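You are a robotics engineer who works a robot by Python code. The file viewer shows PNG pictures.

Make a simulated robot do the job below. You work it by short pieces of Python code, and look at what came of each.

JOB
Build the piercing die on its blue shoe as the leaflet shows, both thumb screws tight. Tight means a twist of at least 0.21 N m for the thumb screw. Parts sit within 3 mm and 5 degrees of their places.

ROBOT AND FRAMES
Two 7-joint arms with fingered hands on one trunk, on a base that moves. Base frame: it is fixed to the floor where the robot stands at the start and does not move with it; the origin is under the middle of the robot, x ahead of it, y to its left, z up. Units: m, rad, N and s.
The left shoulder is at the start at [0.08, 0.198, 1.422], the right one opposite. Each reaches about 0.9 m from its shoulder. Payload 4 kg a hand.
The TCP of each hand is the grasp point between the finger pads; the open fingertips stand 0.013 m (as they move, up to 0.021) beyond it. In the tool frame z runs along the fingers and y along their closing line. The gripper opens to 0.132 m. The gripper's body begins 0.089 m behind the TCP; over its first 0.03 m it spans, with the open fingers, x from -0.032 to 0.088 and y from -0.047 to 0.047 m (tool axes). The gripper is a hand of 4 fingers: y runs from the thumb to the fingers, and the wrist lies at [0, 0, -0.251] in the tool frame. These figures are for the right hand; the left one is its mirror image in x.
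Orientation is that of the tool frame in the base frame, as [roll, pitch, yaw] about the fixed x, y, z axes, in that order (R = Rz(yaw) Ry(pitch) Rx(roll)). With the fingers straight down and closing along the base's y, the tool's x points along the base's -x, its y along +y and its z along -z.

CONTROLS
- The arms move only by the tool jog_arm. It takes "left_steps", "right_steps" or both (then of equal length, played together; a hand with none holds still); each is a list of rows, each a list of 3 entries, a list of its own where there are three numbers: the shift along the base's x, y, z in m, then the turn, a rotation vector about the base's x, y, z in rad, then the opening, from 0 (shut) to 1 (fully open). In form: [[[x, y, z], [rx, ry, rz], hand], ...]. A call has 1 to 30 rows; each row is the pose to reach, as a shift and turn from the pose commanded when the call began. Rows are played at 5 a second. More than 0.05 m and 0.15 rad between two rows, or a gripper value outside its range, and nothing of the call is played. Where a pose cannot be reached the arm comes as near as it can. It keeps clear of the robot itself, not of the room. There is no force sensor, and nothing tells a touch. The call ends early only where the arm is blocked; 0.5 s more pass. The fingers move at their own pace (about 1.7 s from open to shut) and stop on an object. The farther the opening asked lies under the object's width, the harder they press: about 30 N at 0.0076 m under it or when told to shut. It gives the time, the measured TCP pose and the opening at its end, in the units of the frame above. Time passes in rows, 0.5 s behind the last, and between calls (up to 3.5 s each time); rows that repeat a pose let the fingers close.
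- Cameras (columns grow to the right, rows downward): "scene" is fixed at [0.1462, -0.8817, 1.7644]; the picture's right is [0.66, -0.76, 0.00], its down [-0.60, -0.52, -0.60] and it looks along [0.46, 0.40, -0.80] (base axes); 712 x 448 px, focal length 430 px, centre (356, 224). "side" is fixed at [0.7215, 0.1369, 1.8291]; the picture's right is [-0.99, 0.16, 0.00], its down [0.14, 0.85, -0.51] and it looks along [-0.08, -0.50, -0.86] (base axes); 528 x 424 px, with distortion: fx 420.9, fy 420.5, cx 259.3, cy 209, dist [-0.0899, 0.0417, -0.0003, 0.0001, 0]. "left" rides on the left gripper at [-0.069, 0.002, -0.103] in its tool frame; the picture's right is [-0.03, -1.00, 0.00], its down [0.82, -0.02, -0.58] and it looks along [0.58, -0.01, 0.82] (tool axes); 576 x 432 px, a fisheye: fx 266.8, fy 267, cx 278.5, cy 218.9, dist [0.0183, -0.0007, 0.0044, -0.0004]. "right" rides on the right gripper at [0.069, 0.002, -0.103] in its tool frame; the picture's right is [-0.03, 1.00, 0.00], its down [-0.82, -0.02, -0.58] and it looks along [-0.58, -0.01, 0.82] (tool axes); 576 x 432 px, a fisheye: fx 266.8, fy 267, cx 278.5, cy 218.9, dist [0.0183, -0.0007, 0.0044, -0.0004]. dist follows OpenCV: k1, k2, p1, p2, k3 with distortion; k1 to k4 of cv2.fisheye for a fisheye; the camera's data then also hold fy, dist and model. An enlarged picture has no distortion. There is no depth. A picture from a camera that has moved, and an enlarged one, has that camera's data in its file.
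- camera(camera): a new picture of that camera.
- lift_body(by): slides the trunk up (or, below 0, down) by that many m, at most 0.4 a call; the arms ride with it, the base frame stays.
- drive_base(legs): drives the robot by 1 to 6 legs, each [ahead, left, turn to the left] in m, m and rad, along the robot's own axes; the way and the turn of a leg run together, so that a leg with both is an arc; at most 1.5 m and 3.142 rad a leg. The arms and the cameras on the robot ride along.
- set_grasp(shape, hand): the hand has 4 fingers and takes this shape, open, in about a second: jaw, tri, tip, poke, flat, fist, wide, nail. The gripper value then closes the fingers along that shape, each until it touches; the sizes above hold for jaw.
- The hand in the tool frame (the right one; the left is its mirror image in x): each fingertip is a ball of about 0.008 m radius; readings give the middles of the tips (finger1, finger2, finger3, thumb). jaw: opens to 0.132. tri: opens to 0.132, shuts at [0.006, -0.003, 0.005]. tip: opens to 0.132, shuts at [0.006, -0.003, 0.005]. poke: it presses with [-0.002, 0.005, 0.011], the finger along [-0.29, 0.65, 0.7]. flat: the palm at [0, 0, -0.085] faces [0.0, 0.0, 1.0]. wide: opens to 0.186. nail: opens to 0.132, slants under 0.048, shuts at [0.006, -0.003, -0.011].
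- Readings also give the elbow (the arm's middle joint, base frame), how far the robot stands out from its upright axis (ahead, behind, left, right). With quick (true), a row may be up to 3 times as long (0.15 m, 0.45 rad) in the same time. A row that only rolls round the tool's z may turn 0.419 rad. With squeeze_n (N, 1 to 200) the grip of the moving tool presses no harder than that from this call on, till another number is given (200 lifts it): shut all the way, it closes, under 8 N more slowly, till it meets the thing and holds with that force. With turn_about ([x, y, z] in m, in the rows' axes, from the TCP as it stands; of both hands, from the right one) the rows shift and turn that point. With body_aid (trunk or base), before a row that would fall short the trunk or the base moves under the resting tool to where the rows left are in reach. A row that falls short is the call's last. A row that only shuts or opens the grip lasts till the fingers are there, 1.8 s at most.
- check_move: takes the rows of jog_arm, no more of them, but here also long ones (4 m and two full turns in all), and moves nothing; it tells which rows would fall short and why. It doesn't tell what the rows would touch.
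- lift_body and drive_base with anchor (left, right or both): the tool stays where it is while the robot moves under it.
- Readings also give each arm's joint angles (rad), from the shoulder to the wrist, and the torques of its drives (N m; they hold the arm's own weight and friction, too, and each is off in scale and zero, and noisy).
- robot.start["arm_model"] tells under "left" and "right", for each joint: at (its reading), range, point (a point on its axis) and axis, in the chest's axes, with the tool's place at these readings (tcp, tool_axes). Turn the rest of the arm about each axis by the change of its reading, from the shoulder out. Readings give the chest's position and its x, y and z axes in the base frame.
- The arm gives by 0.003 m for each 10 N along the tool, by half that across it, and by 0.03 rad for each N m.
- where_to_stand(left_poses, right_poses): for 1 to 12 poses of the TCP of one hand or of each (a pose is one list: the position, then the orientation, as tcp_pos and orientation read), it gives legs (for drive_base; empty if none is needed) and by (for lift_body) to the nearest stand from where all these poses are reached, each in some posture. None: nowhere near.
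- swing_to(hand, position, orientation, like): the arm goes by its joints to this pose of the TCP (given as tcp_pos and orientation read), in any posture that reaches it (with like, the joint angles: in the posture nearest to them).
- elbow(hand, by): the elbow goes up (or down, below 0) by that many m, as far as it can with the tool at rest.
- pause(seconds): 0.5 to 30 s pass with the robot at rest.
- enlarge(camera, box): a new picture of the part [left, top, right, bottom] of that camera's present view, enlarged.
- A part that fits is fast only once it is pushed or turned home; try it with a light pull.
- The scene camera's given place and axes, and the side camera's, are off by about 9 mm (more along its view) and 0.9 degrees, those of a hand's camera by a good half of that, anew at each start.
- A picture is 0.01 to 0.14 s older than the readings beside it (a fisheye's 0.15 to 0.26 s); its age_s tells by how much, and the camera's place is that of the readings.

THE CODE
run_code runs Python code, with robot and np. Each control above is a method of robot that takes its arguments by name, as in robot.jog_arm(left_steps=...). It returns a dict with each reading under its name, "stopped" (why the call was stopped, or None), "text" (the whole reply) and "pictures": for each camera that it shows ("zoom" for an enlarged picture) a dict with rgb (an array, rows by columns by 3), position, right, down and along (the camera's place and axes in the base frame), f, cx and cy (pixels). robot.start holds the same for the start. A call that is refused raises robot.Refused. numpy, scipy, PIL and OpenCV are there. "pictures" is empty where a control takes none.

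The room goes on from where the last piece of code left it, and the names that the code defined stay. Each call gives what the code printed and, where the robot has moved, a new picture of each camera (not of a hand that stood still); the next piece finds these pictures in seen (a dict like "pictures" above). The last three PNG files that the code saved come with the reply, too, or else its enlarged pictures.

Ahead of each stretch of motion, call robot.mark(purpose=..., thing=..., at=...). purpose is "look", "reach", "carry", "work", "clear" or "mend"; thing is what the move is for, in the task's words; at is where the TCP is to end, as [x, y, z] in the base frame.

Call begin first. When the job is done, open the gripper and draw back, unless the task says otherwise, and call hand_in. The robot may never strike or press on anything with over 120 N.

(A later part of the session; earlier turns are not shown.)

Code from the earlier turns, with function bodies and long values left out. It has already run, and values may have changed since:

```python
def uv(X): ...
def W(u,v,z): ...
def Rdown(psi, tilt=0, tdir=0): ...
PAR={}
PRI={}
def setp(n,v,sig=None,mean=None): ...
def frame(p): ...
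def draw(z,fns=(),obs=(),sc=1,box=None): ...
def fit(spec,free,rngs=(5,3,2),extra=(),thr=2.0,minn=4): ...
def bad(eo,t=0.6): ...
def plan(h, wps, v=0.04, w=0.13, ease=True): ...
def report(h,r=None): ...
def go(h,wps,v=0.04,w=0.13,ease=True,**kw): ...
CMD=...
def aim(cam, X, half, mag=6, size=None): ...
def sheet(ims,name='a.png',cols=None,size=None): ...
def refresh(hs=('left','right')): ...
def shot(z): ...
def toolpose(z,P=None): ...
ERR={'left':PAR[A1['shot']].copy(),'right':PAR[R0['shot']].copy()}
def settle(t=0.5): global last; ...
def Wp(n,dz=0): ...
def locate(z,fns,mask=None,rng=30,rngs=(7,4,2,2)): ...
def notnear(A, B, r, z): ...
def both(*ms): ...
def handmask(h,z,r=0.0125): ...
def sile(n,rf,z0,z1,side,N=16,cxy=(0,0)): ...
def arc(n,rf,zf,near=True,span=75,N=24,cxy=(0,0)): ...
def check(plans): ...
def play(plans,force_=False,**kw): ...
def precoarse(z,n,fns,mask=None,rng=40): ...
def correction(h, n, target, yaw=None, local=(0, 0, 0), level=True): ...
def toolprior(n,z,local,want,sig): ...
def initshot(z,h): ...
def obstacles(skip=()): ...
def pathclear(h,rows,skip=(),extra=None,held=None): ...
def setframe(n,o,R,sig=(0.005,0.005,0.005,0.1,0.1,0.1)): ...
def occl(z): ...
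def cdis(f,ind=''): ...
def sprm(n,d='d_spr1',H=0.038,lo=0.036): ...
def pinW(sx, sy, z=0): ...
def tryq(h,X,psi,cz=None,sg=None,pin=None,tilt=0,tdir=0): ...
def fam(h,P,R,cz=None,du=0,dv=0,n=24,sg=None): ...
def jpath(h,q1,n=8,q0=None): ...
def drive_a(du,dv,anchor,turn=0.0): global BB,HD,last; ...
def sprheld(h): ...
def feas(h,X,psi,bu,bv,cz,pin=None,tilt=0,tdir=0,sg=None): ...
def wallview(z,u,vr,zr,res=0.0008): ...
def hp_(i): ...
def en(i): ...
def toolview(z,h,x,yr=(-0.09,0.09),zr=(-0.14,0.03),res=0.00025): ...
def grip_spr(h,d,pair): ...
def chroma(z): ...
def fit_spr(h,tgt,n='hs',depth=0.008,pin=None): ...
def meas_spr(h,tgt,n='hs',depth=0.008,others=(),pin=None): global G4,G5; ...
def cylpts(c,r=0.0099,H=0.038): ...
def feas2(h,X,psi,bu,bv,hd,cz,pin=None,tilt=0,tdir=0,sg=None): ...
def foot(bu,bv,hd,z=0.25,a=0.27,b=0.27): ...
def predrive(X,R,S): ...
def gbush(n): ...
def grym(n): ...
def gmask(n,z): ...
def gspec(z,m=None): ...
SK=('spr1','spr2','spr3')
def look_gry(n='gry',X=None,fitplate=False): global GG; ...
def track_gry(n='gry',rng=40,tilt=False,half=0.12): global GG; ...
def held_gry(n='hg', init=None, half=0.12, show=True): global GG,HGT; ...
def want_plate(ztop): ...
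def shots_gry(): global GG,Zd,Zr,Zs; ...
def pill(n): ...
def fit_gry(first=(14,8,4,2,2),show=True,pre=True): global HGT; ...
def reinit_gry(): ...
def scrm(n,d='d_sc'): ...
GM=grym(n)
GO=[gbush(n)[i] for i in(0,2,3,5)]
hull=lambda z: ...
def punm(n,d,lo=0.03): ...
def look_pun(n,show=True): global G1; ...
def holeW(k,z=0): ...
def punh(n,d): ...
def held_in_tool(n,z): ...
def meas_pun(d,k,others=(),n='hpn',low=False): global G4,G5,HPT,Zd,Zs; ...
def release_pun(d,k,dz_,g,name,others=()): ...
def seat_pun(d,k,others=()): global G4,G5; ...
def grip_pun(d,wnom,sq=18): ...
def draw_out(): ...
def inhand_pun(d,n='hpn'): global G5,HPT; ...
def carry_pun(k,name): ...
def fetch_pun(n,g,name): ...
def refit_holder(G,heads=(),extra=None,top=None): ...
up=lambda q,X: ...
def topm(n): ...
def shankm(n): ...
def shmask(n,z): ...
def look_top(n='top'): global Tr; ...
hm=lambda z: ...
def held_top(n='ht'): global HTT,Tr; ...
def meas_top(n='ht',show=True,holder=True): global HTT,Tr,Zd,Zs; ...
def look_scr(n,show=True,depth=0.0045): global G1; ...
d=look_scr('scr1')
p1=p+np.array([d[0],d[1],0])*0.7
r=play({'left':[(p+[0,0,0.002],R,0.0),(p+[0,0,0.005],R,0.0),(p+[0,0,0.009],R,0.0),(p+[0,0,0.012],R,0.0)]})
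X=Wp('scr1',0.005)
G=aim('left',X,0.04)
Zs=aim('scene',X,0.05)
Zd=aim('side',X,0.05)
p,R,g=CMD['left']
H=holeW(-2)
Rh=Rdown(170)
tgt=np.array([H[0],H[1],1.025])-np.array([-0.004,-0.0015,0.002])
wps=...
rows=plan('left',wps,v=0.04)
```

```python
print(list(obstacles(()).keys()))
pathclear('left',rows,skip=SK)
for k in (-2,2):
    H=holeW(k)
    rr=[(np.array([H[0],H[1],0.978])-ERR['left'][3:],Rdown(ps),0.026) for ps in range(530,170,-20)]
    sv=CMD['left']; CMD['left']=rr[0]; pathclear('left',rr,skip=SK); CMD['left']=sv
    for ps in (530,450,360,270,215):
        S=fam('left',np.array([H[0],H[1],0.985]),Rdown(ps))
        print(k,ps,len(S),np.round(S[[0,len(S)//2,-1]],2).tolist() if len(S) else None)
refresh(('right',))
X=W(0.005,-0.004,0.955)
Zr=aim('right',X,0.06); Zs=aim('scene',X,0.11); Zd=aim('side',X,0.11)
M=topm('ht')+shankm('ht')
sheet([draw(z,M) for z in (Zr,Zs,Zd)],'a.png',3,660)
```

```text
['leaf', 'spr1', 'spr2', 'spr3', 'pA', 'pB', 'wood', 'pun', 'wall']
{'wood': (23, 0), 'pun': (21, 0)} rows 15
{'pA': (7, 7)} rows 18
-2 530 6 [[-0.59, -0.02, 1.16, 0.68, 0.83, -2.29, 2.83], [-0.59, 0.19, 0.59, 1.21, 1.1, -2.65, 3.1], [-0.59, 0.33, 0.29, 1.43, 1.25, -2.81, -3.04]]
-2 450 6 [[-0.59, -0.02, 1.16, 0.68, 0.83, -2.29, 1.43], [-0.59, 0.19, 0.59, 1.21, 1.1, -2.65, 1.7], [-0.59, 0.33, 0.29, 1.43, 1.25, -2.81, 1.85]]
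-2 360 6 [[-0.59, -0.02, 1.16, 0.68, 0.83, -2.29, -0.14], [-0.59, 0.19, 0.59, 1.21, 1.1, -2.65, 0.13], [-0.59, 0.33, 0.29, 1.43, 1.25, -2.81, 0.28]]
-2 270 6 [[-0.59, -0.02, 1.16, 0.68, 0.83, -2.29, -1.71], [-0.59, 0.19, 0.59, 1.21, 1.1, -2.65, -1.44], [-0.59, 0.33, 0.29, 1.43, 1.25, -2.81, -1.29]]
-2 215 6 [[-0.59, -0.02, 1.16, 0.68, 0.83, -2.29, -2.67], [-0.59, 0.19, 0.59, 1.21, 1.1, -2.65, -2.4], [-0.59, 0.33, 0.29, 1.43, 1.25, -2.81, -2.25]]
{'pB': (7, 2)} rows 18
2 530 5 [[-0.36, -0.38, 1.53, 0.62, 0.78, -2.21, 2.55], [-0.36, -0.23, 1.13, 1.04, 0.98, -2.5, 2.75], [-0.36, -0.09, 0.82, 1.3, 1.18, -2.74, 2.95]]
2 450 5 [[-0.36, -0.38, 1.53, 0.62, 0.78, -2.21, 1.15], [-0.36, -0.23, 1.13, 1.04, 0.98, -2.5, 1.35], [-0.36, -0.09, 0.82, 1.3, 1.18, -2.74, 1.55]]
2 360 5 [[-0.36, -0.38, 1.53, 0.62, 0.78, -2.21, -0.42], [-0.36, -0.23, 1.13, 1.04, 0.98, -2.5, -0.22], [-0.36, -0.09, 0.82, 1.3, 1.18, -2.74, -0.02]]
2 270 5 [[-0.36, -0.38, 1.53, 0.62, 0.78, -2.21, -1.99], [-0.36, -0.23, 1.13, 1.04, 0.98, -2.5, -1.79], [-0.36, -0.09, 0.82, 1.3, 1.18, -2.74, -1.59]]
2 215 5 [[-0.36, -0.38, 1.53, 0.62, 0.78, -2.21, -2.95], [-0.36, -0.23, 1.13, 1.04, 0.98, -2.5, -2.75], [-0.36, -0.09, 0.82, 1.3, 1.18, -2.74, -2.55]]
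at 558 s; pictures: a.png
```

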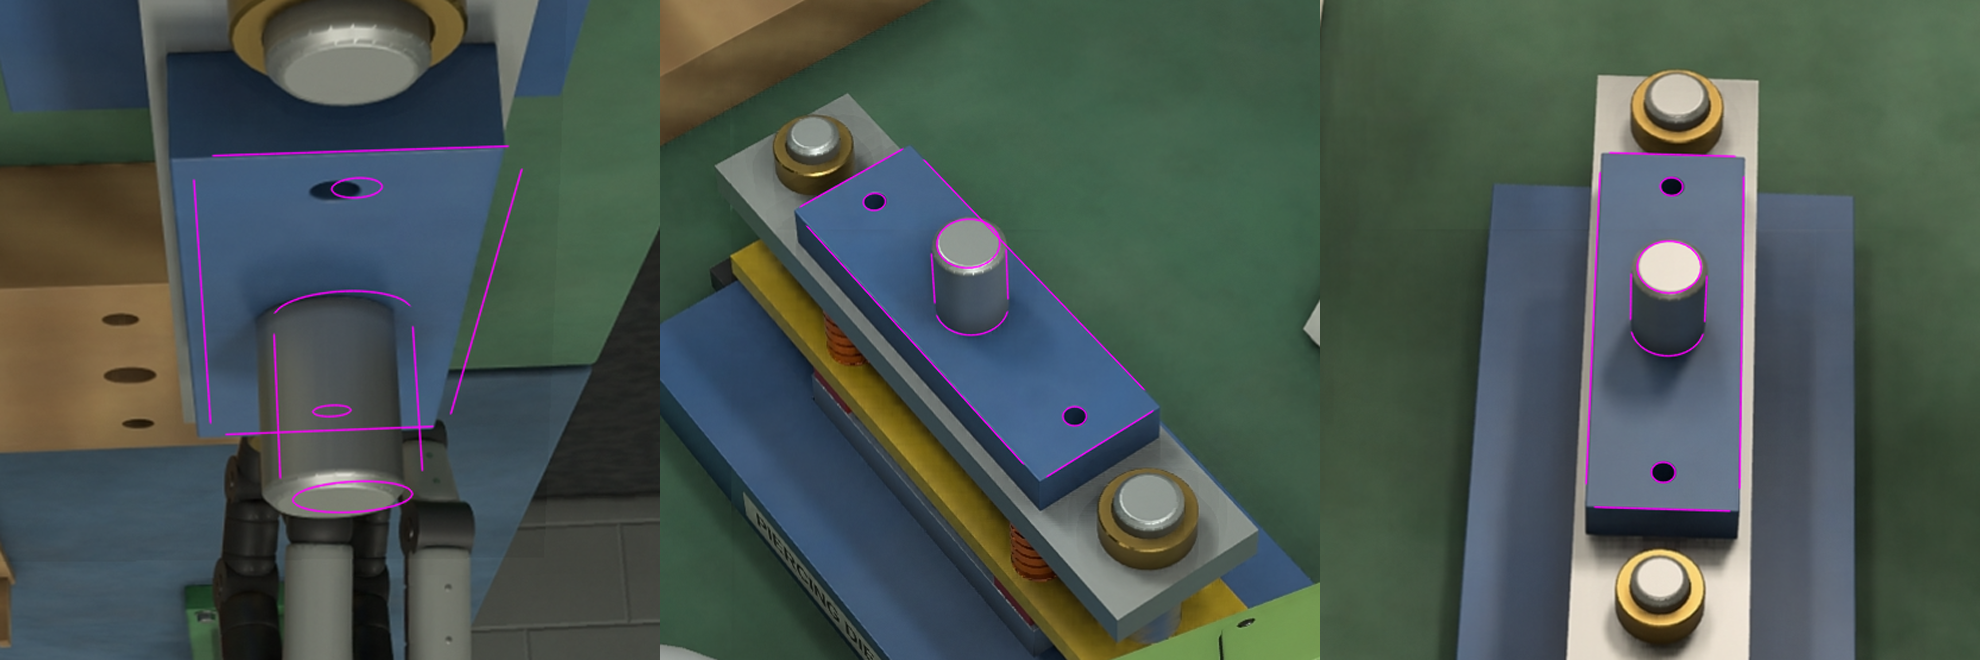

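```python
for f in [topm,shankm,locate,setframe,toolprior,held_in_tool,correction,fit]:
    print('==',f.__name__); cdis(f)
```

```text
== topm
topm('n',) 'd_top' =>d; rect n, d (2) hole n, d 2 1 3 (5) hole n, d 2 -1 3 (5) l2 + ret ;
== shankm
shankm('n',) loc n <<lambda>> make_function (2) arc n <<lambda>> make_function 0.0 (3) sile n <<lambda>> make_function 0.003 <<lambda>> make_function 1 12 (6) sile n <<lambda>> make_function 0.003 <<lambda>> make_function -1 12 (6) l4 ret ;
   <lambda>('P',) circ 0 0 P 'd_sh' [] 2 [] l3 P 'd_sh' [] 1 [] 32 (3) ret ;
   <lambda>('P',) P 'd_sh' [] 0 [] ret ;
   <lambda>('P',) P 'd_sh' [] 0 [] ret ;
   <lambda>('P',) P 'd_sh' [] 2 [] 0.004 - ret ;
   <lambda>('P',) P 'd_sh' [] 0 [] ret ;
   <lambda>('P',) P 'd_sh' [] 2 [] 0.004 - ret ;
== locate
locate('z', 'fns', 'mask', 'rng', 'rngs') shot z (1) =>s; ERR z 'cam' [] [] .copy (0) PAR s []=; PAR s [] .copy (0) np .array 0.003 l1 3 * 0.0015 l1 3 * + (1) t2 PRI s []=; coarse z, fns rng, mask ('mask',) (4) unpack_sequence =>d, X; X .mean 0 (1) =>Xm; solve pt z Xm t1 <<lambda>> make_function set_function_attribute:closure pj z Xm (2) d + 0.5 (4) l1 s l1 (2) ; fit z, fns mask t3 l1 s l1 rngs (3) unpack_sequence =>eo, sd; np .concatenate eo get_iter o swap l0 swap get_iter for_iter:to L2 =>o, o; 'e' [] list_append jump_backward end_for ; swap =>o; (1) =>e; print 'locate' s np .round PAR s [] 1000 * 1 (2) 'sd' np .round sd, s [] 1000 * 1 (2) 'n' len e (1) 'med %.2f' np .median np .abs e (1) (1) % 'coarse' d (10) ; eo ret ; swap ; swap =>o; reraise
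   <lambda>('P', 'c') Xm ret ;
== setframe
setframe('n', 'o', 'R', 'sig') None =>best; (0, 1.5, 3, -1.5) get_iter for_iter:to L4 =>y0; _ls R o t2 <<lambda>> make_function set_function_attribute:closure y0 0 0 l3 (2) =>s; best if_none s .cost best .cost 1e-09 + compare_op:bool(<) if_false np .linalg .norm s .x 1 None binary_slice (1) np .linalg .norm best .x 1 None binary_slice (1) compare_op:bool(<) if_true s .cost best .cost 1e-09 - compare_op:bool(<) if_true jump_backward s =>best; jump_backward end_for ; setp n list np .r_ uv o (1) best .x t2 [] (1) list sig (1) (3) ; ret None;
   <lambda>('a',) frame np .r_ uv o (1) a t2 [] (1) 1 [] R - .ravel (0) ret ;
== toolprior
toolprior('n', 'z', 'local', 'want', 'sig') local n want z t4 <f> make_function set_function_attribute:closure =>f; dict None f np .array sig (1) 1 'tool' ('z', 'fn', 'sig', 'fs', 'name') (5) ret ;
   f('P',) toolpose z P (2) unpack_sequence =>p, R; frame P n [] (1) unpack_sequence =>o, Rn; o, Rn np .array local float (2) @ + p - R @ np .array want (1) - ret ;
== held_in_tool
held_in_tool('n', 'z') toolpose z (1) unpack_sequence =>p, R; frame PAR n [] (1) unpack_sequence =>o, Rn; R .T o, p - @ R .T Rn @ t2 ret ;
== correction
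correction('h', 'n', 'target', 'yaw', 'local', 'level') frame PAR n [] (1) unpack_sequence =>o, R; o, R np .array local float (2) @ + =>X; level to_bool if_false rv 0 0 yaw if_not_none PAR n [] 3 [] jump_forward yaw th + l3 (1) =>Rg, Rg; R .T @ =>Q; jump_forward yaw if_not_none np .eye 3 (1) jump_forward rv 0 0 wrap yaw PAR n [] 3 [] - (1) l3 (1) =>Q; CMD h [] None 2 binary_slice unpack_sequence =>p, Rc_; p ERR h [] 3 None binary_slice + =>pt_; np .array target (1) Q, pt_ X - @ + ERR h [] 3 None binary_slice - Q, Rc_ @ t2 ret ;
== fit
fit('spec', 'free', 'rngs', 'extra', 'thr', 'minn') rngs get_iter for_iter:to L11 =>rng; spec get_iter s i fn swap l0 swap get_iter for_iter:to L7 =>s; enumerate s 1 [] (1) get_iter get_iter for_iter:to L6 unpack_sequence =>i, fn; edge s 0 [] fn, rng s 0 [] 'cam' [] str i (1) + thr len s (1) 2 compare_op:bool(>) if_false s 2 [] jump_forward None ('name', 'thr', 'mask') (6) list_append jump_backward end_for ; jump_backward end_for ; =>eo; =>i; =>s; =>fn; eo get_iter o swap l0 swap get_iter for_iter:to L10 =>o, o; 'keep' [] .sum (0) minn compare_op:bool(>=) if_true jump_backward o list_append jump_backward end_for ; =>eo; =>o; solve eo list extra (1) + free 4 ('nfev',) (3) =>sd; jump_backward end_for ; eo sd t2 ret ; swap ; swap =>fn; =>i; =>s; reraise swap ; swap =>o; reraise
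at 558 s; pictures: none, as the robot has not moved
```

```python
print(PAR['d_top'],PAR['d_sh'],PAR['ht'],PRI['ht'])
old=PAR['ht'].copy()
setp('ht',list(old),[0.002,0.002,0.0003,0.02,0.003,0.003])
MT=topm('ht')+shankm('ht')
nosh=lambda z: notnear(W(0.005,-0.004,0.9565),W(0.005,-0.004,0.991),0.0135,z)
eo,sd=fit([(Zs,topm('ht'),both(occl(Zs),nosh(Zs))),(Zd,topm('ht'),nosh(Zd)),(Zs,shankm('ht')),(Zd,shankm('ht'))],['ht'],(6,4,3,2),thr=1.0)
print(np.round(PAR['ht'],5),np.round(sd['ht']*1000,2),bad(eo,1.0))
def toph(k,z=0.0):
    o,Rn=frame(PAR['ht']); 
    c=[o+Rn@np.array([s*PAR['d_top'][2],0,z]) for s in (1,-1)]
    return c[0] if np.sign(uv(c[0])[1])==np.sign(k) else c[1]
for k in (-2,2): print(k,np.round(uv(toph(k))*1000,2),np.round(uv(holeW(k))*1000,2))
initshot(Zr,'right')
e=locate(Zr,topm('ht')[:4]+topm('ht')[4:]+shankm('ht')[2:],nosh(Zr) if False else None,40,(8,4,2,2))
ERR['right']=PAR[Zr['shot']].copy()
sheet([draw(z,MT,eo+e) for z in (Zr,Zs,Zd)],'a.png',3,660)
```

```text
[0.1438 0.0498 0.058  0.0039] [0.0124 0.0104 0.0337] [ 0.0051 -0.004   0.9565  1.5853 -0.0018 -0.0005] (array([ 0.0048, -0.0049,  0.9542,  1.5765, -0.0122, -0.0048]), array([0.004, 0.004, 0.004, 0.05 , 0.05 , 0.05 ]))
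[ 0.0051 -0.004   0.9566  1.5841 -0.0003 -0.0001] [0.04 0.05 0.06 1.09 1.04 2.05] []
-2 [  5.89 -62.01 956.63] [  5.27 -62.42 938.59]
2 [  4.35  53.97 956.6 ] [  4.12  53.98 938.27]
locate ('right', 554.0) [-2.5 -2.4 -4.3 -4.6  0.   0.6] sd [1.  1.6 1.  0.3 0.5 0.4] n 123 med 0.27 coarse [ 1 16]
at 558 s; pictures: a.png
```

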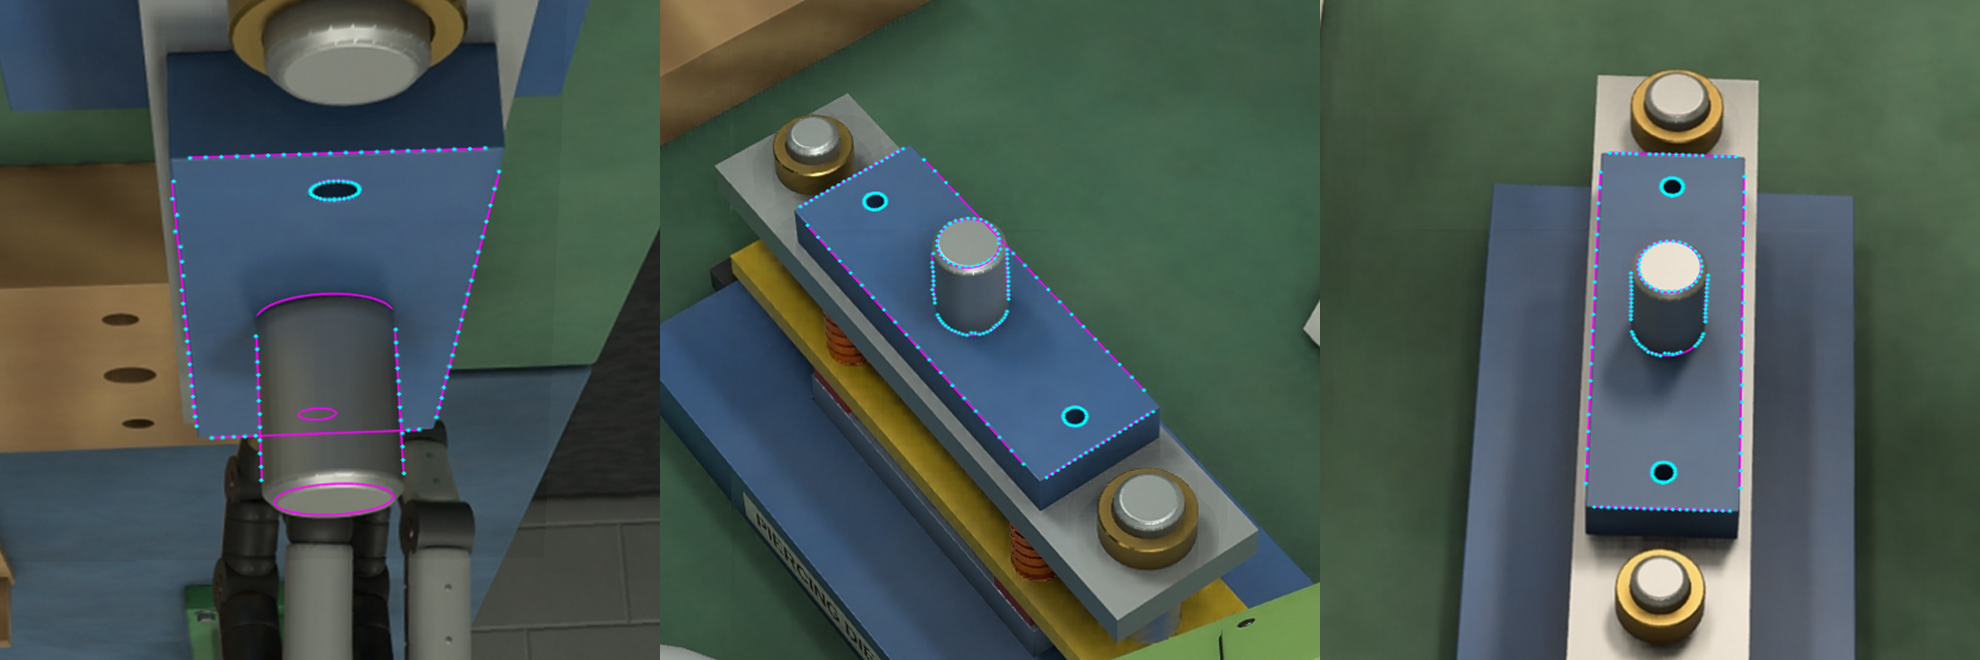

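```python
p,R,g=CMD['left']
HT={-2:holeW(-2)*0.7+toph(-2)*0.3, 2:holeW(2)*0.7+toph(2)*0.3}
for k in HT: HT[k][2]=0.9566
H=HT[-2]
Rh=Rdown(155)
tgt=np.array([H[0],H[1],1.022])-np.array([-0.004,-0.0015,0.002])
wps=[(p+[0,0,0.028],R,0.0,0.010),(W(-0.004,0.22,1.0),R,0.0),(W(0.004,0.10,1.048),Rh,0.0),(W(0.008,-0.03,1.048),Rh,0.0),(tgt+[0,0,0.014],Rh,0.0,0.025),(tgt,Rh,0.0,0.015)]
robot.mark(purpose='carry',thing='first thumb screw',at=[float(x) for x in tgt])
r=go('left',wps,v=0.035)
print(r['left_opening'],r['left_fingertips']); report('left')
settle(); refresh(('left',))
X=H+[0,0,0.035]
Zr=aim('right',X,0.05); Zs=aim('scene',X,0.06); Zd=aim('side',X,0.06); G=aim('left',H+[0,0,0.03],0.06)
sheet([z['rgb'] for z in (Zr,Zs,Zd,G)],'a.png',2,800)
```

```text
left t 561.3 cmd [ 0.009 -0.06   1.02 ] psi 155.0 read-cmd mm [-4.  -2.4  1.3] rot [ 0.005 -0.001 -0.012] open 0.0002 chest z 1.4015
   q [-0.595, -0.058, 1.442, 0.417, 0.815, -2.267, 2.543] tau [2.75, 10.14, 13.95, 6.37, -0.3, 0.17, -0.03]
0.0002 [[-0.0181, 0.0079, 0.004], [0.0178, 0.0046, 0.0037], [0.0176, -0.005, 0.0043], [-0.0192, -0.0031, 0.0032]]
left t 561.3 cmd [ 0.009 -0.06   1.02 ] psi 155.0 read-cmd mm [-4.  -2.4  1.3] rot [ 0.005 -0.001 -0.012] open 0.0002 chest z 1.4015
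   q [-0.595, -0.058, 1.442, 0.417, 0.815, -2.267, 2.543] tau [2.75, 10.14, 13.95, 6.37, -0.3, 0.17, -0.03]
at 562 s; pictures: scene, left, side, a.png
```

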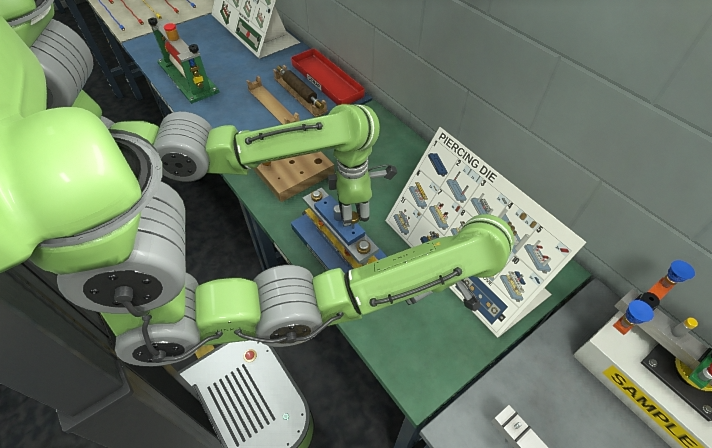

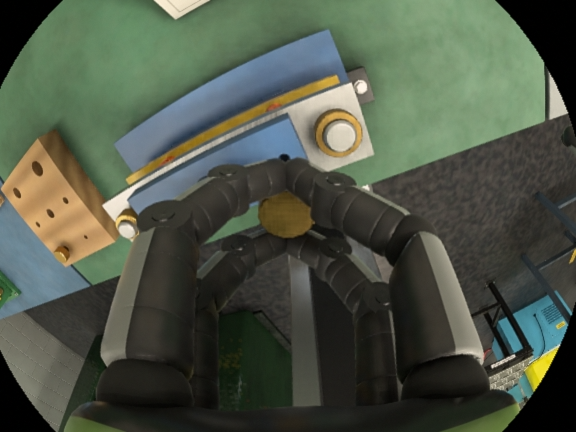

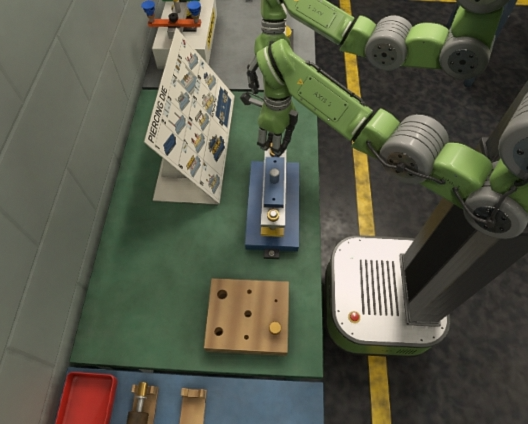

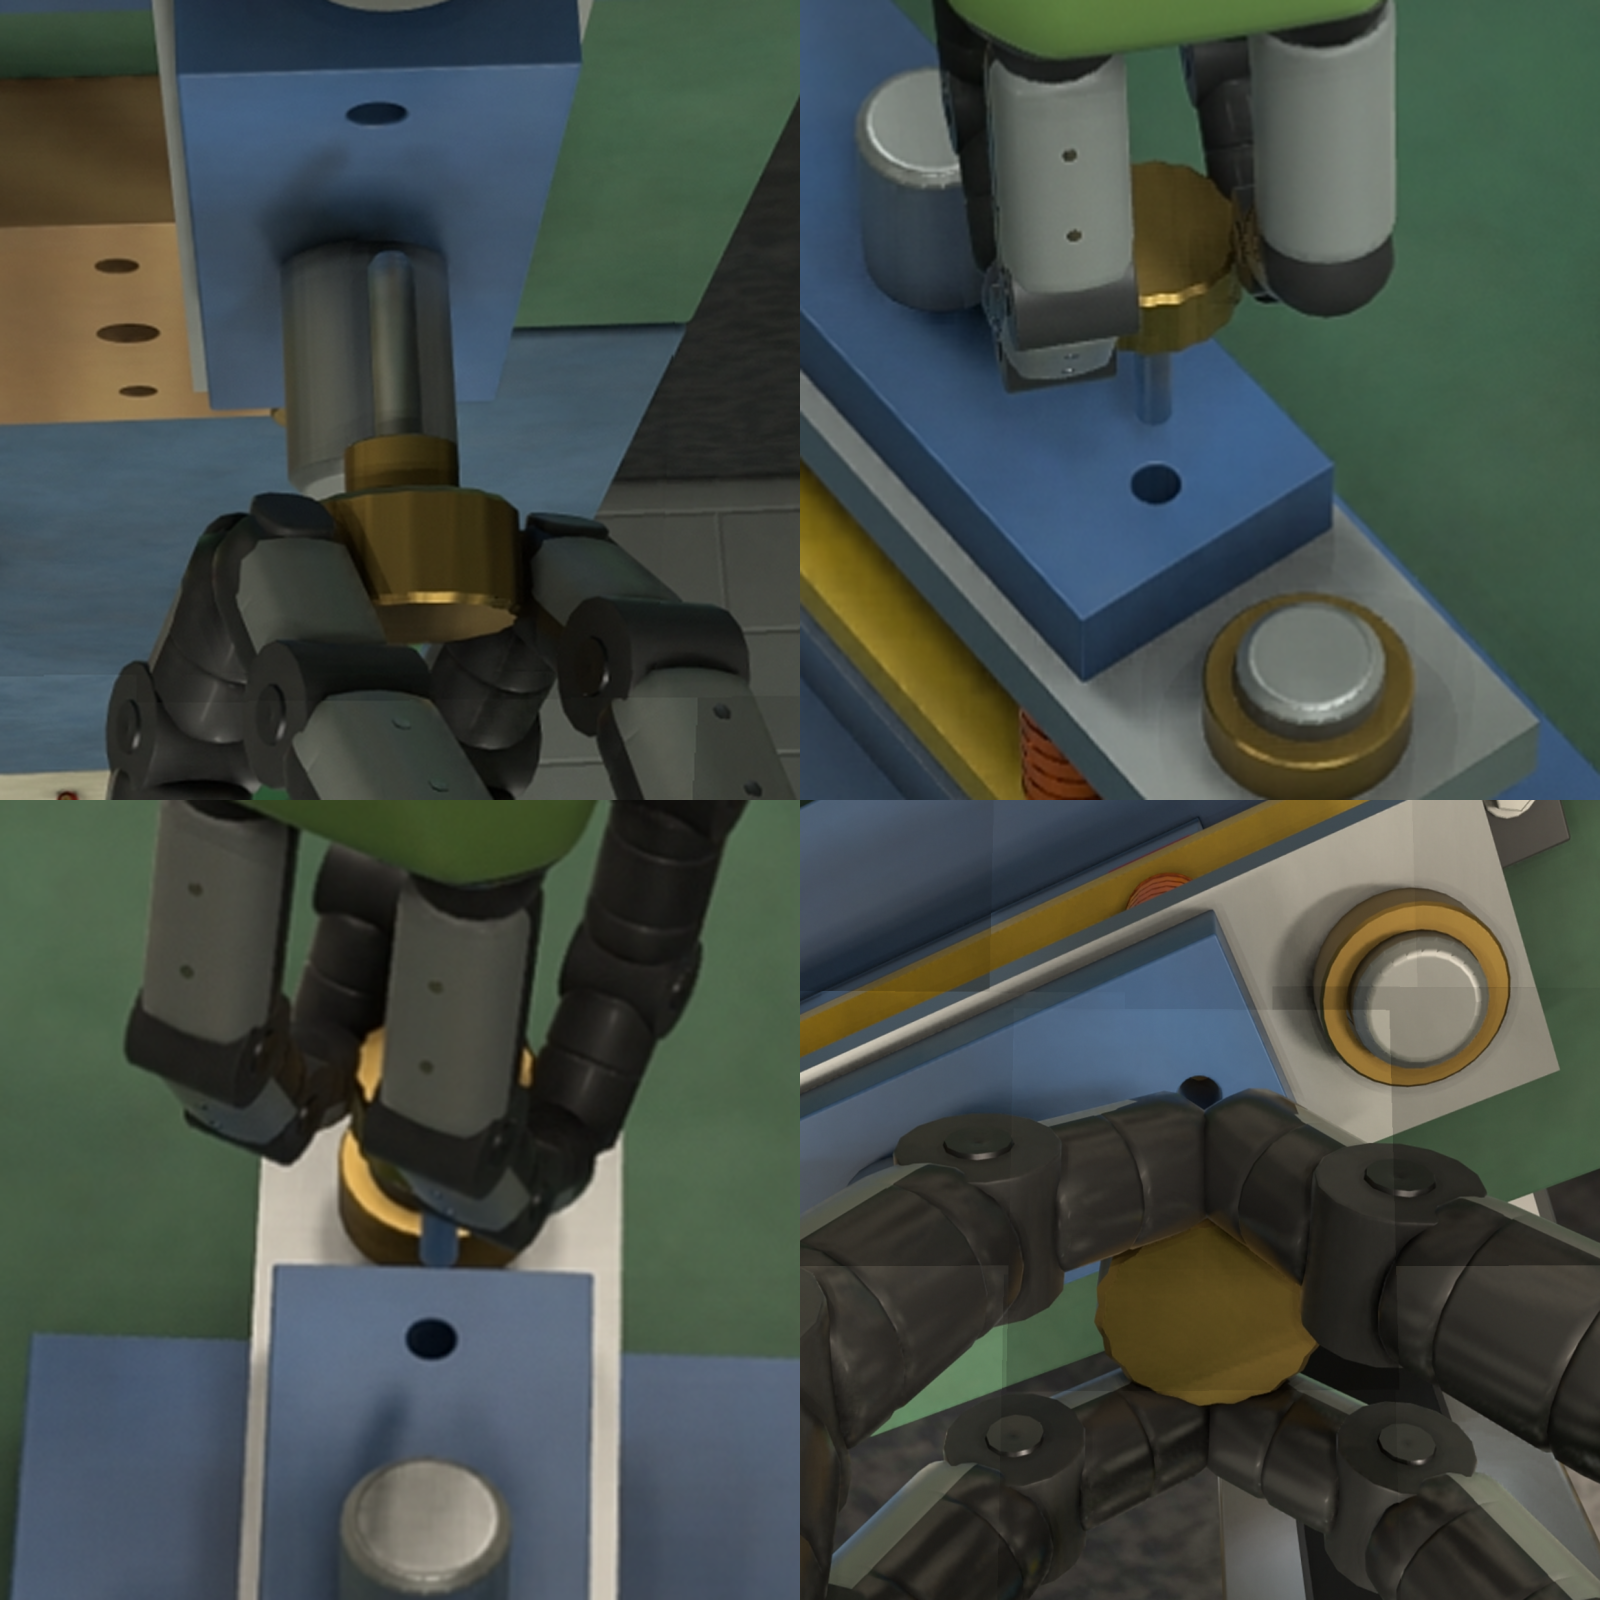

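```python
for f in [sile,arc,initshot,shot,handmask,occl,notnear,precoarse]:
    print('==',f.__name__); cdis(f)
print(Zr['shot'], Zr['shot'] in PAR)
```

```text
== sile
sile('n', 'rf', 'z0', 'z1', 'side', 'N', 'cxy') N cxy n rf side z0 z1 t7 <fn> make_function set_function_attribute:closure =>fn; fn ret ;
   fn('P', 'c') sil n rf callable z0 (1) to_bool if_false z0 P (1) jump_forward z0 callable z1 (1) to_bool if_false z1 P (1) jump_forward z1 side N cxy (7) P, c (2) ret ;
== arc
arc('n', 'rf', 'zf', 'near', 'span', 'N', 'cxy') N cxy n near rf span zf t7 <fn> make_function set_function_attribute:closure =>fn; fn ret ;
   fn('P', 'c') frame P n [] (1) unpack_sequence =>o, R; R .T c, o - @ =>cl; np .degrees np .arctan2 cl 1 [] cxy 1 [] - cl 0 [] cxy 0 [] - (2) (1) near to_bool if_false 0 jump_forward 180 + =>a; o circ cxy 0 [] cxy 1 [] callable zf (1) to_bool if_false zf P (1) jump_forward zf l3 callable rf (1) to_bool if_false rf P (1) jump_forward rf N a span - a span + (5) R .T @ + ret ;
== initshot
initshot('z', 'h') z 'shot' [] PAR contains_op if_false ERR h [] .copy (0) PAR z 'shot' [] []=; k0 PRI contains_op if_false PRI k0 [] PRI z 'shot' [] []=; ret None; ret None; ret None;
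== shot
shot('z',) 'shot' z contains_op if_false z 'shot' [] PAR contains_op if_false setp z 'shot' [] PAR 'off_' z 'cam' [] + [] .copy (0) 0.003 l1 3 * 0.001 l1 3 * + (3) ; z .get 'shot' (1) ret ;
== handmask
handmask('h', 'z', 'r') CMD h [] unpack_sequence =>p, R; =>_, p; ERR h [] 3 None binary_slice + =>p; l0 =>ms; np .array last h '_fingertips' + [] (1) get_iter for_iter:to L5 =>f; np .sign f 1 [] (1) =>sy, f; 0 sy 0.016 * -0.014 l3 + =>k1; np .array f 0 [] sy 0.04 0.25 abs f 1 [] (1) * + * -0.042 l3 (1) =>k2; np .array f 0 [] sy 0.036 * -0.09 l3 (1) =>k3; abs f 1 [] (1) 0.05 compare_op:bool(>) if_false f 0 sy 0.002 * -0.02 l3 + =>k1; np .array f 0 [] sy 0.06 * -0.045 l3 (1) =>k2; f, k1 t2 k1, k2 t2 k2, k3 t2 t3 get_iter for_iter:to L4 unpack_sequence =>a, b; ms .append notnear p, R a @ + p, R b @ + r, z (4) (1) ; jump_backward end_for ; jump_backward end_for ; z 'cam' [] h compare_op:bool(!=) if_false ms .append notnear p, R l0 (0, 0, -0.12) list_extend @ + p, R l0 (0, 0, -0.26) list_extend @ + 0.055 z (4) (1) ; both ms (0) ret ;
== occl
occl('z',) handmask 'left' z (2) handmask 'right' z (2) l2 =>ms; z .get 'cam' (1) ('side', 'scene') contains_op if_false ms armmask 'left' z (2) armmask 'right' z (2) l2 += =>ms; both ms (0) ret ;
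== notnear
notnear('A', 'B', 'r', 'z') A B r z t4 <m> make_function set_function_attribute:closure =>m; m ret ;
   m('q', 'X') campose z (1) 1 [] =>c, X; c - =>d; np .linalg .norm d 1 ('axis',) (2) =>L, d; L None None s2 None t2 [] / =>d; np .ones len X (1) bool (2) =>ok; seg A B 25 0 (4) get_iter for_iter:to L2 =>S; d, S c - @ =>t, ok; np .linalg .norm c, d t None None s2 None t2 [] * + S - 1 ('axis',) (2) r compare_op:< t, L r + compare_op:< & unary_invert &= =>ok; jump_backward end_for ; ok ret ;
== precoarse
precoarse('z', 'n', 'fns', 'mask', 'rng') coarse z, fns rng, mask ('mask',) (4) unpack_sequence =>d, X; frame PAR n [] (1) unpack_sequence =>o, R; R .T X .mean 0 (1) o - @ =>l; lp n, l (2) =>f; solve pt z, f pj z, X .mean 0 (1) (2) d + 0.5 (4) l1 n l1 (2) ; ret None;
('right', 554.0) True
at 562 s; pictures: none, as the robot has not moved
```

```python
setp('d_s2',[0.003,0.047,0.0007],[0.0003,0.003,0.0003])   # thread r, total length, chamfer
setp('d_sc',[0.0135,0.0128,0.0135,0.007,0.022],[0.0002,0.0003,0.0005,0.0005,0.001])
def scrh(n):
    d='d_sc'; r='d_s2'
    K=scrm(n)
    neck=[sile(n,lambda P:P[d][3],lambda P:-P[d][2]-0.002,lambda P:-P[d][4]+0.001,s,8) for s in (1,-1)]+[arc(n,lambda P:P[d][3],lambda P:-P[d][4],True,60,16)]
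    thr=[sile(n,lambda P:P[r][0],lambda P:-P[d][4]-0.002,lambda P:-P[r][1]+0.003,s,14) for s in (1,-1)]+[arc(n,lambda P:P[r][0]-P[r][2],lambda P:-P[r][1],True,50,10)]
    return K,neck,thr
G4=aim('left',W(0.005,-0.03,0.93),0.14,mag=4); initshot(G4,'left')
p,R=toolpose(G4)
setframe('hs',p+R@np.array([0,0,-0.001]),np.eye(3),[0.003]*3+[0.0001,0.05,0.05])
K,NK,TH=scrh('hs')
Zr=aim('right',X,0.04); Zs=aim('scene',X+[0,0,0.005],0.04); Zd=aim('side',X,0.04); G=aim('left',frame(PAR['hs'])[0],0.03)
print(PAR['hs'])
sheet([draw(z,K+NK+TH) for z in (Zr,Zs,Zd,G)],'a.png',2,800)
```

```text
[ 0.0042 -0.0625  1.0214  0.2147 -0.     -0.    ]
at 562 s; pictures: a.png
```

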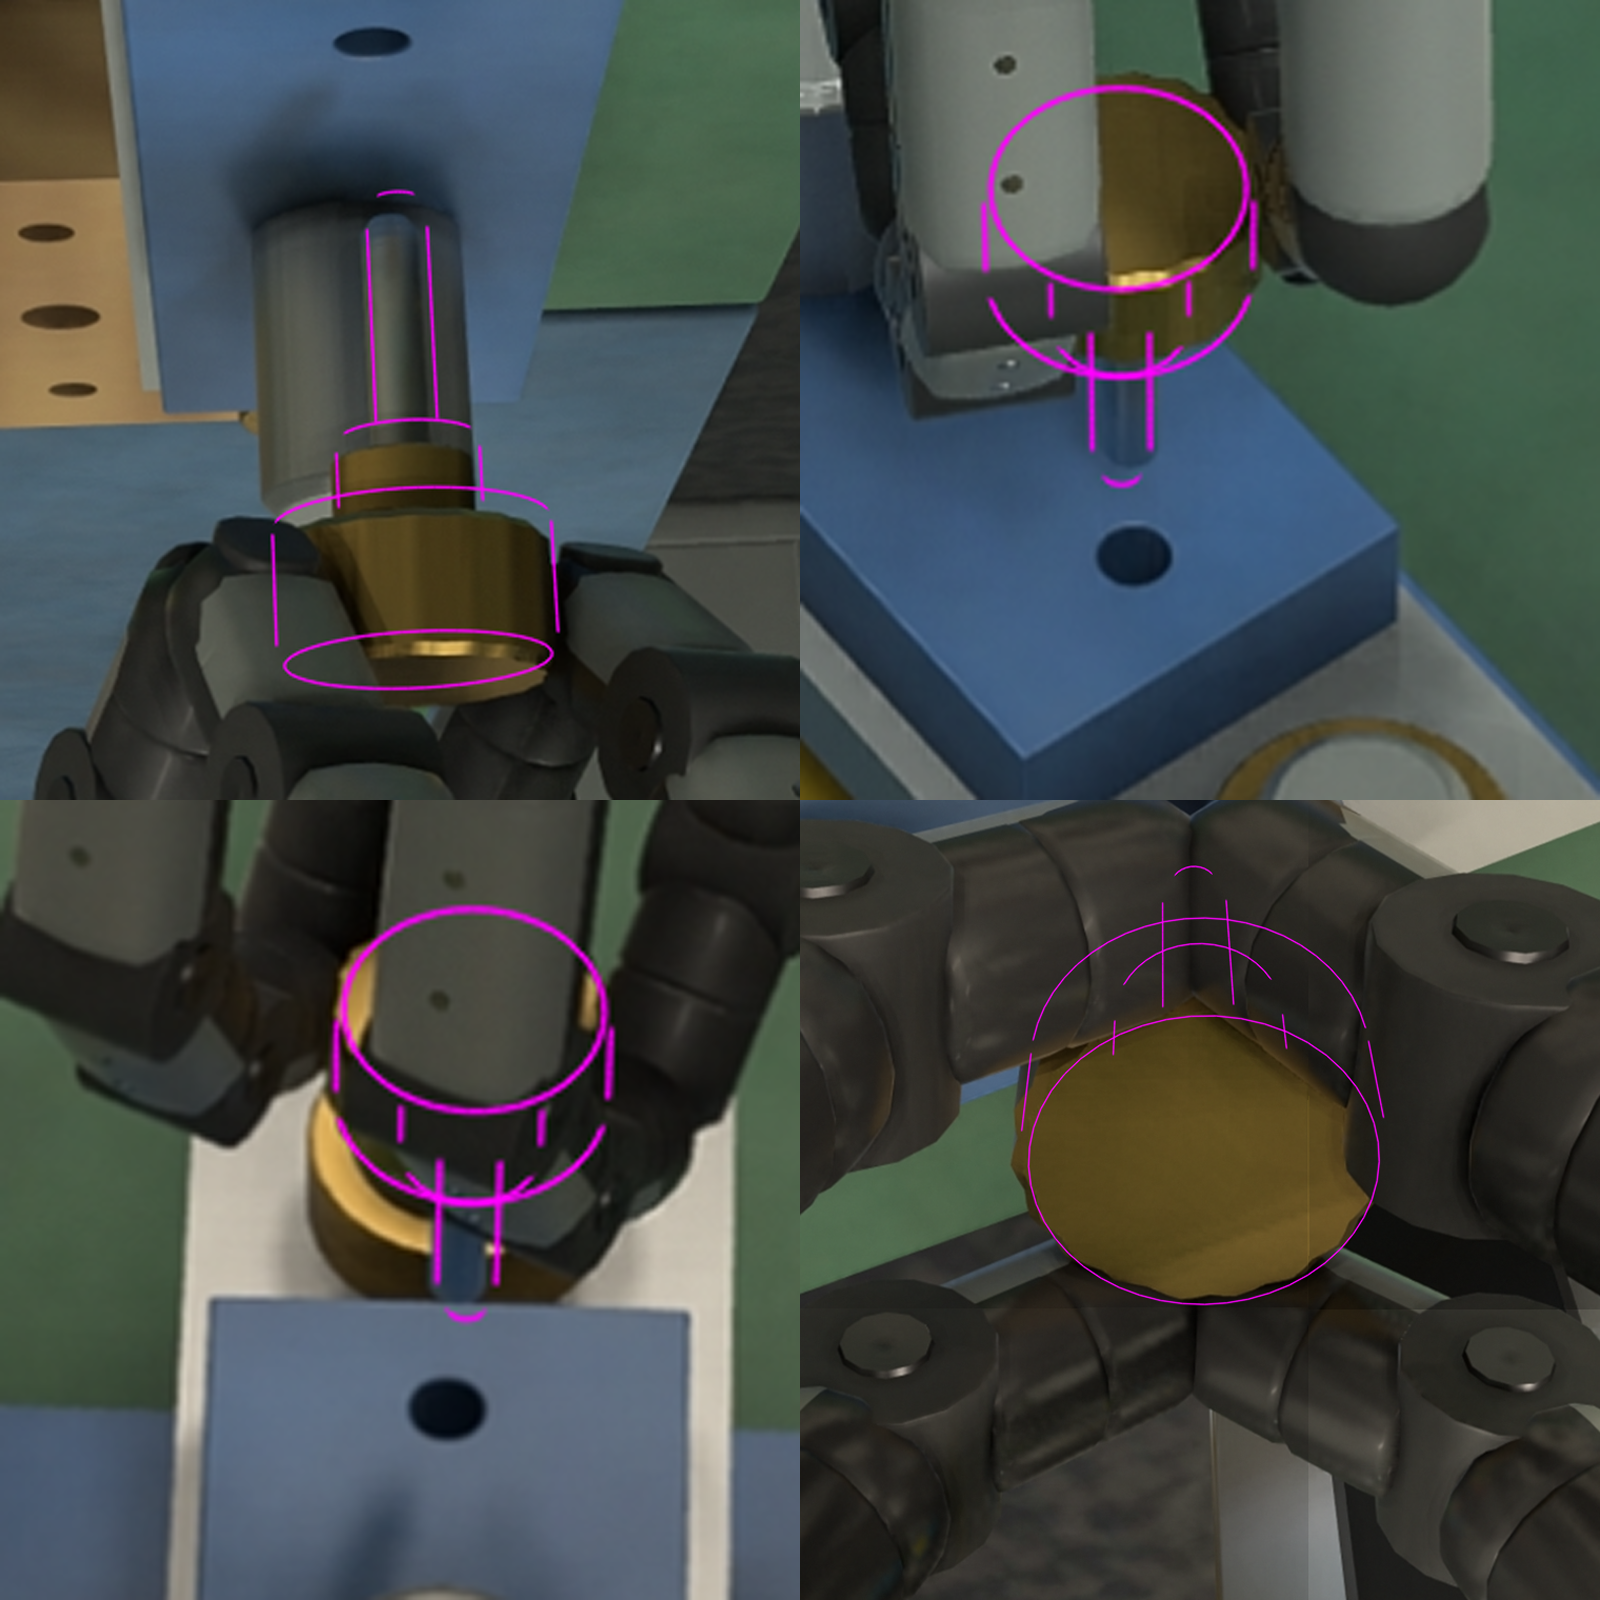

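```python
import cv2
def brass(z,dil=4,ero=0):
    a=z['rgb'].astype(float); a=cv2.GaussianBlur(a,(0,0),1.5)
    m=((a[...,0]-a[...,2])>0.42*a[...,0])&(a[...,0]>35)&(a[...,0]>a[...,1]*0.98)
    m=cv2.dilate(m.astype(np.uint8),np.ones((2*dil+1,2*dil+1),np.uint8))>0
    def f(q,X):
        q=np.round(q).astype(int); ok=(q[:,0]>=0)&(q[:,1]>=0)&(q[:,0]<m.shape[1])&(q[:,1]<m.shape[0])
        o=np.zeros(len(q),bool); o[ok]=m[q[ok,1],q[ok,0]]; return o
    return f
print([z['rgb'].shape for z in (Zr,Zs,Zd,G)])
PAR['hs'][:3]+=[0.0006,0,0.0023]; setp('hs',list(PAR['hs']),[0.003]*3+[0.0001,0.05,0.05])
hm=lambda z,r=0.007: handmask('left',z,r)
spec=[(Zr,K[1:]+NK,both(brass(Zr),hm(Zr,0.009))),(Zr,TH),(Zs,K,both(brass(Zs),hm(Zs,0.01))),(Zs,TH,notnear(frame(PAR['hs'])[0],frame(PAR['hs'])[0]-[0,0,0.012],0.016,Zs)),(Zd,TH,notnear(frame(PAR['hs'])[0],frame(PAR['hs'])[0]-[0,0,0.018],0.016,Zd))]
eo,sd=fit(spec,['hs','d_s2','d_sc'],(8,6,4,3,2),thr=1.0,minn=3)
print(np.round(PAR['hs'],5),np.round(sd['hs']*1000,2),np.round(PAR['d_s2']*1000,2),np.round(PAR['d_sc']*1000,2),bad(eo,1.0))
sheet([draw(z,K+NK+TH,eo) for z in (Zr,Zs,Zd,G)],'a.png',2,800)
```

```text
[(393, 393, 3), (215, 215, 3), (189, 189, 3), (760, 760, 3)]
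[ 0.005  -0.0629  1.0237  0.2147  0.006  -0.0025] [0.11 0.26 0.32 0.1  6.39 3.24] [ 2.85 46.83  0.46] [13.35 12.69 13.64  6.85 21.77] [('scene1', 1.2)]
at 562 s; pictures: a.png
```

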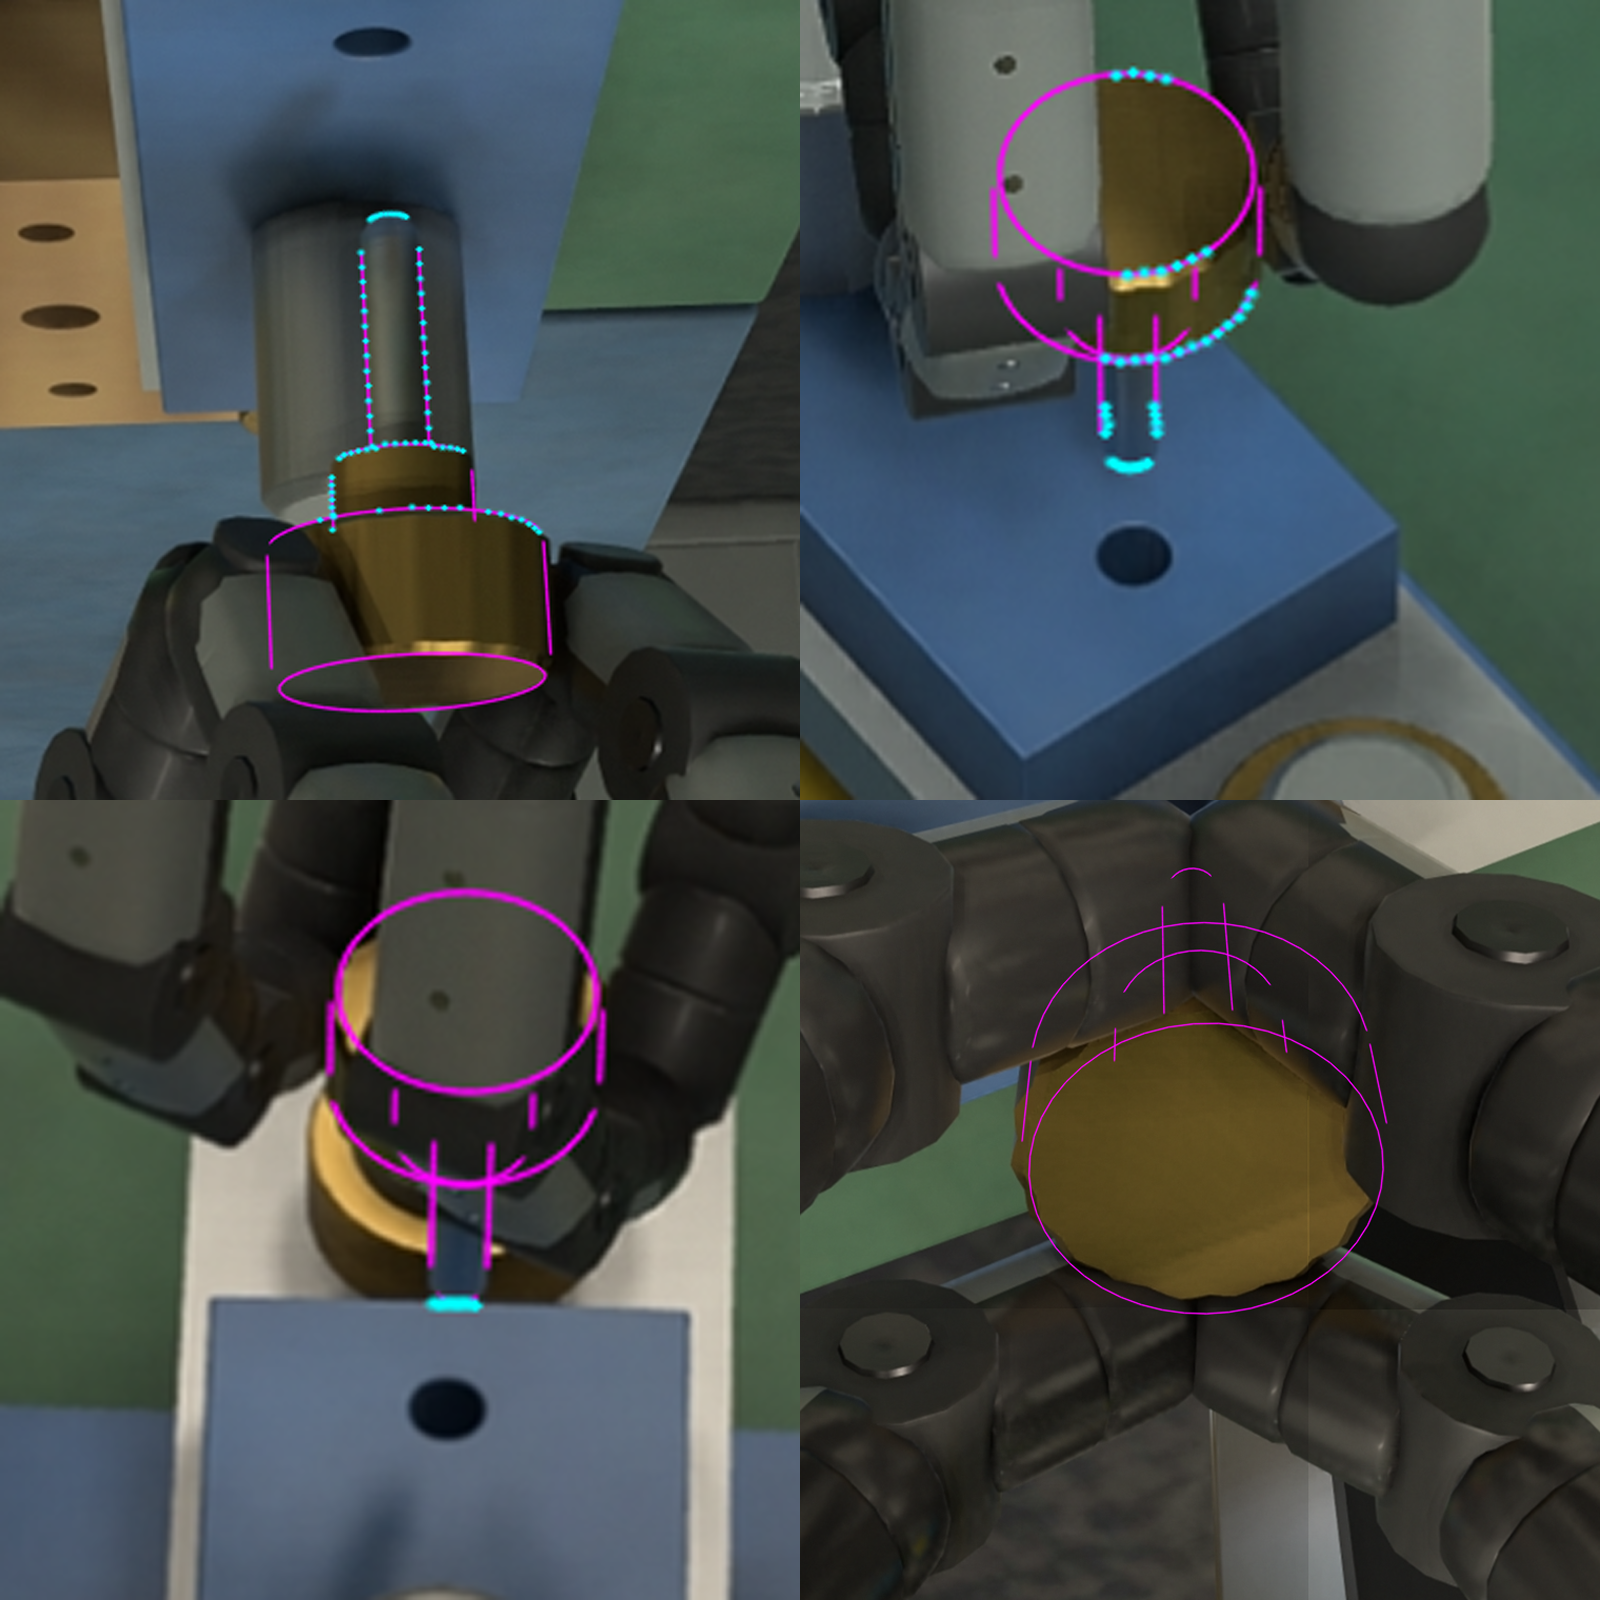

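```python
def meas_hand(show=True,withknob=True):
    refresh(('left',))
    G4=aim('left',W(0.005,-0.004 if False else uv(frame(PAR['hs'])[0])[1]*0.7,0.945),0.11,mag=4); initshot(G4,'left')
    G=aim('left',frame(PAR['hs'])[0],0.03); initshot(G,'left')
    o=frame(PAR['hs'])[0]
    m=both(handmask('left',G4,0.013),notnear(W(0.005,-0.004,0.9565),W(0.005,-0.004,0.991),0.014,G4),notnear(o,o-[0,0,0.02],0.016,G4))
    e=locate(G4,topm('ht')+GO,m,30,(8,4,2,2))
    s=G4['shot']
    eo,sd=fit([(G4,topm('ht')+GO,m)]+([(G,scrm('hs')[:1],both(brass(G,6),handmask('left',G,0.009)))] if withknob else []),[s],(10,6,4,3),thr=1.0)
    ERR['left']=PAR[s].copy()
    ht_=held_in_tool('hs',G)
    print('ERR',np.round(ERR['left']*1000,1),'knob top in tool',np.round(ht_[0]*1000,2),'axis',np.round(ht_[1][:,2],4))
    if show: sheet([draw(G4,topm('ht')+GO,eo),draw(G,scrm('hs'),eo)],'a.png',2,900)
    return ht_
print(len(GO),len(GM))
HS=meas_hand()
```

```text
4 9
locate ('left', 561.3) [ 0.7 -4.1 -8.8 -4.6  0.   3.2] sd [1.6 2.5 0.8 0.2 0.1 0.3] n 66 med 0.40 coarse [ 0 -3]
ERR [-5.9 -4.8 -6.  -5.   0.5  2. ] knob top in tool [-1.84 -1.74 -1.69] axis [-0.0077 -0.0083 -0.9999]
at 562 s; pictures: a.png
```

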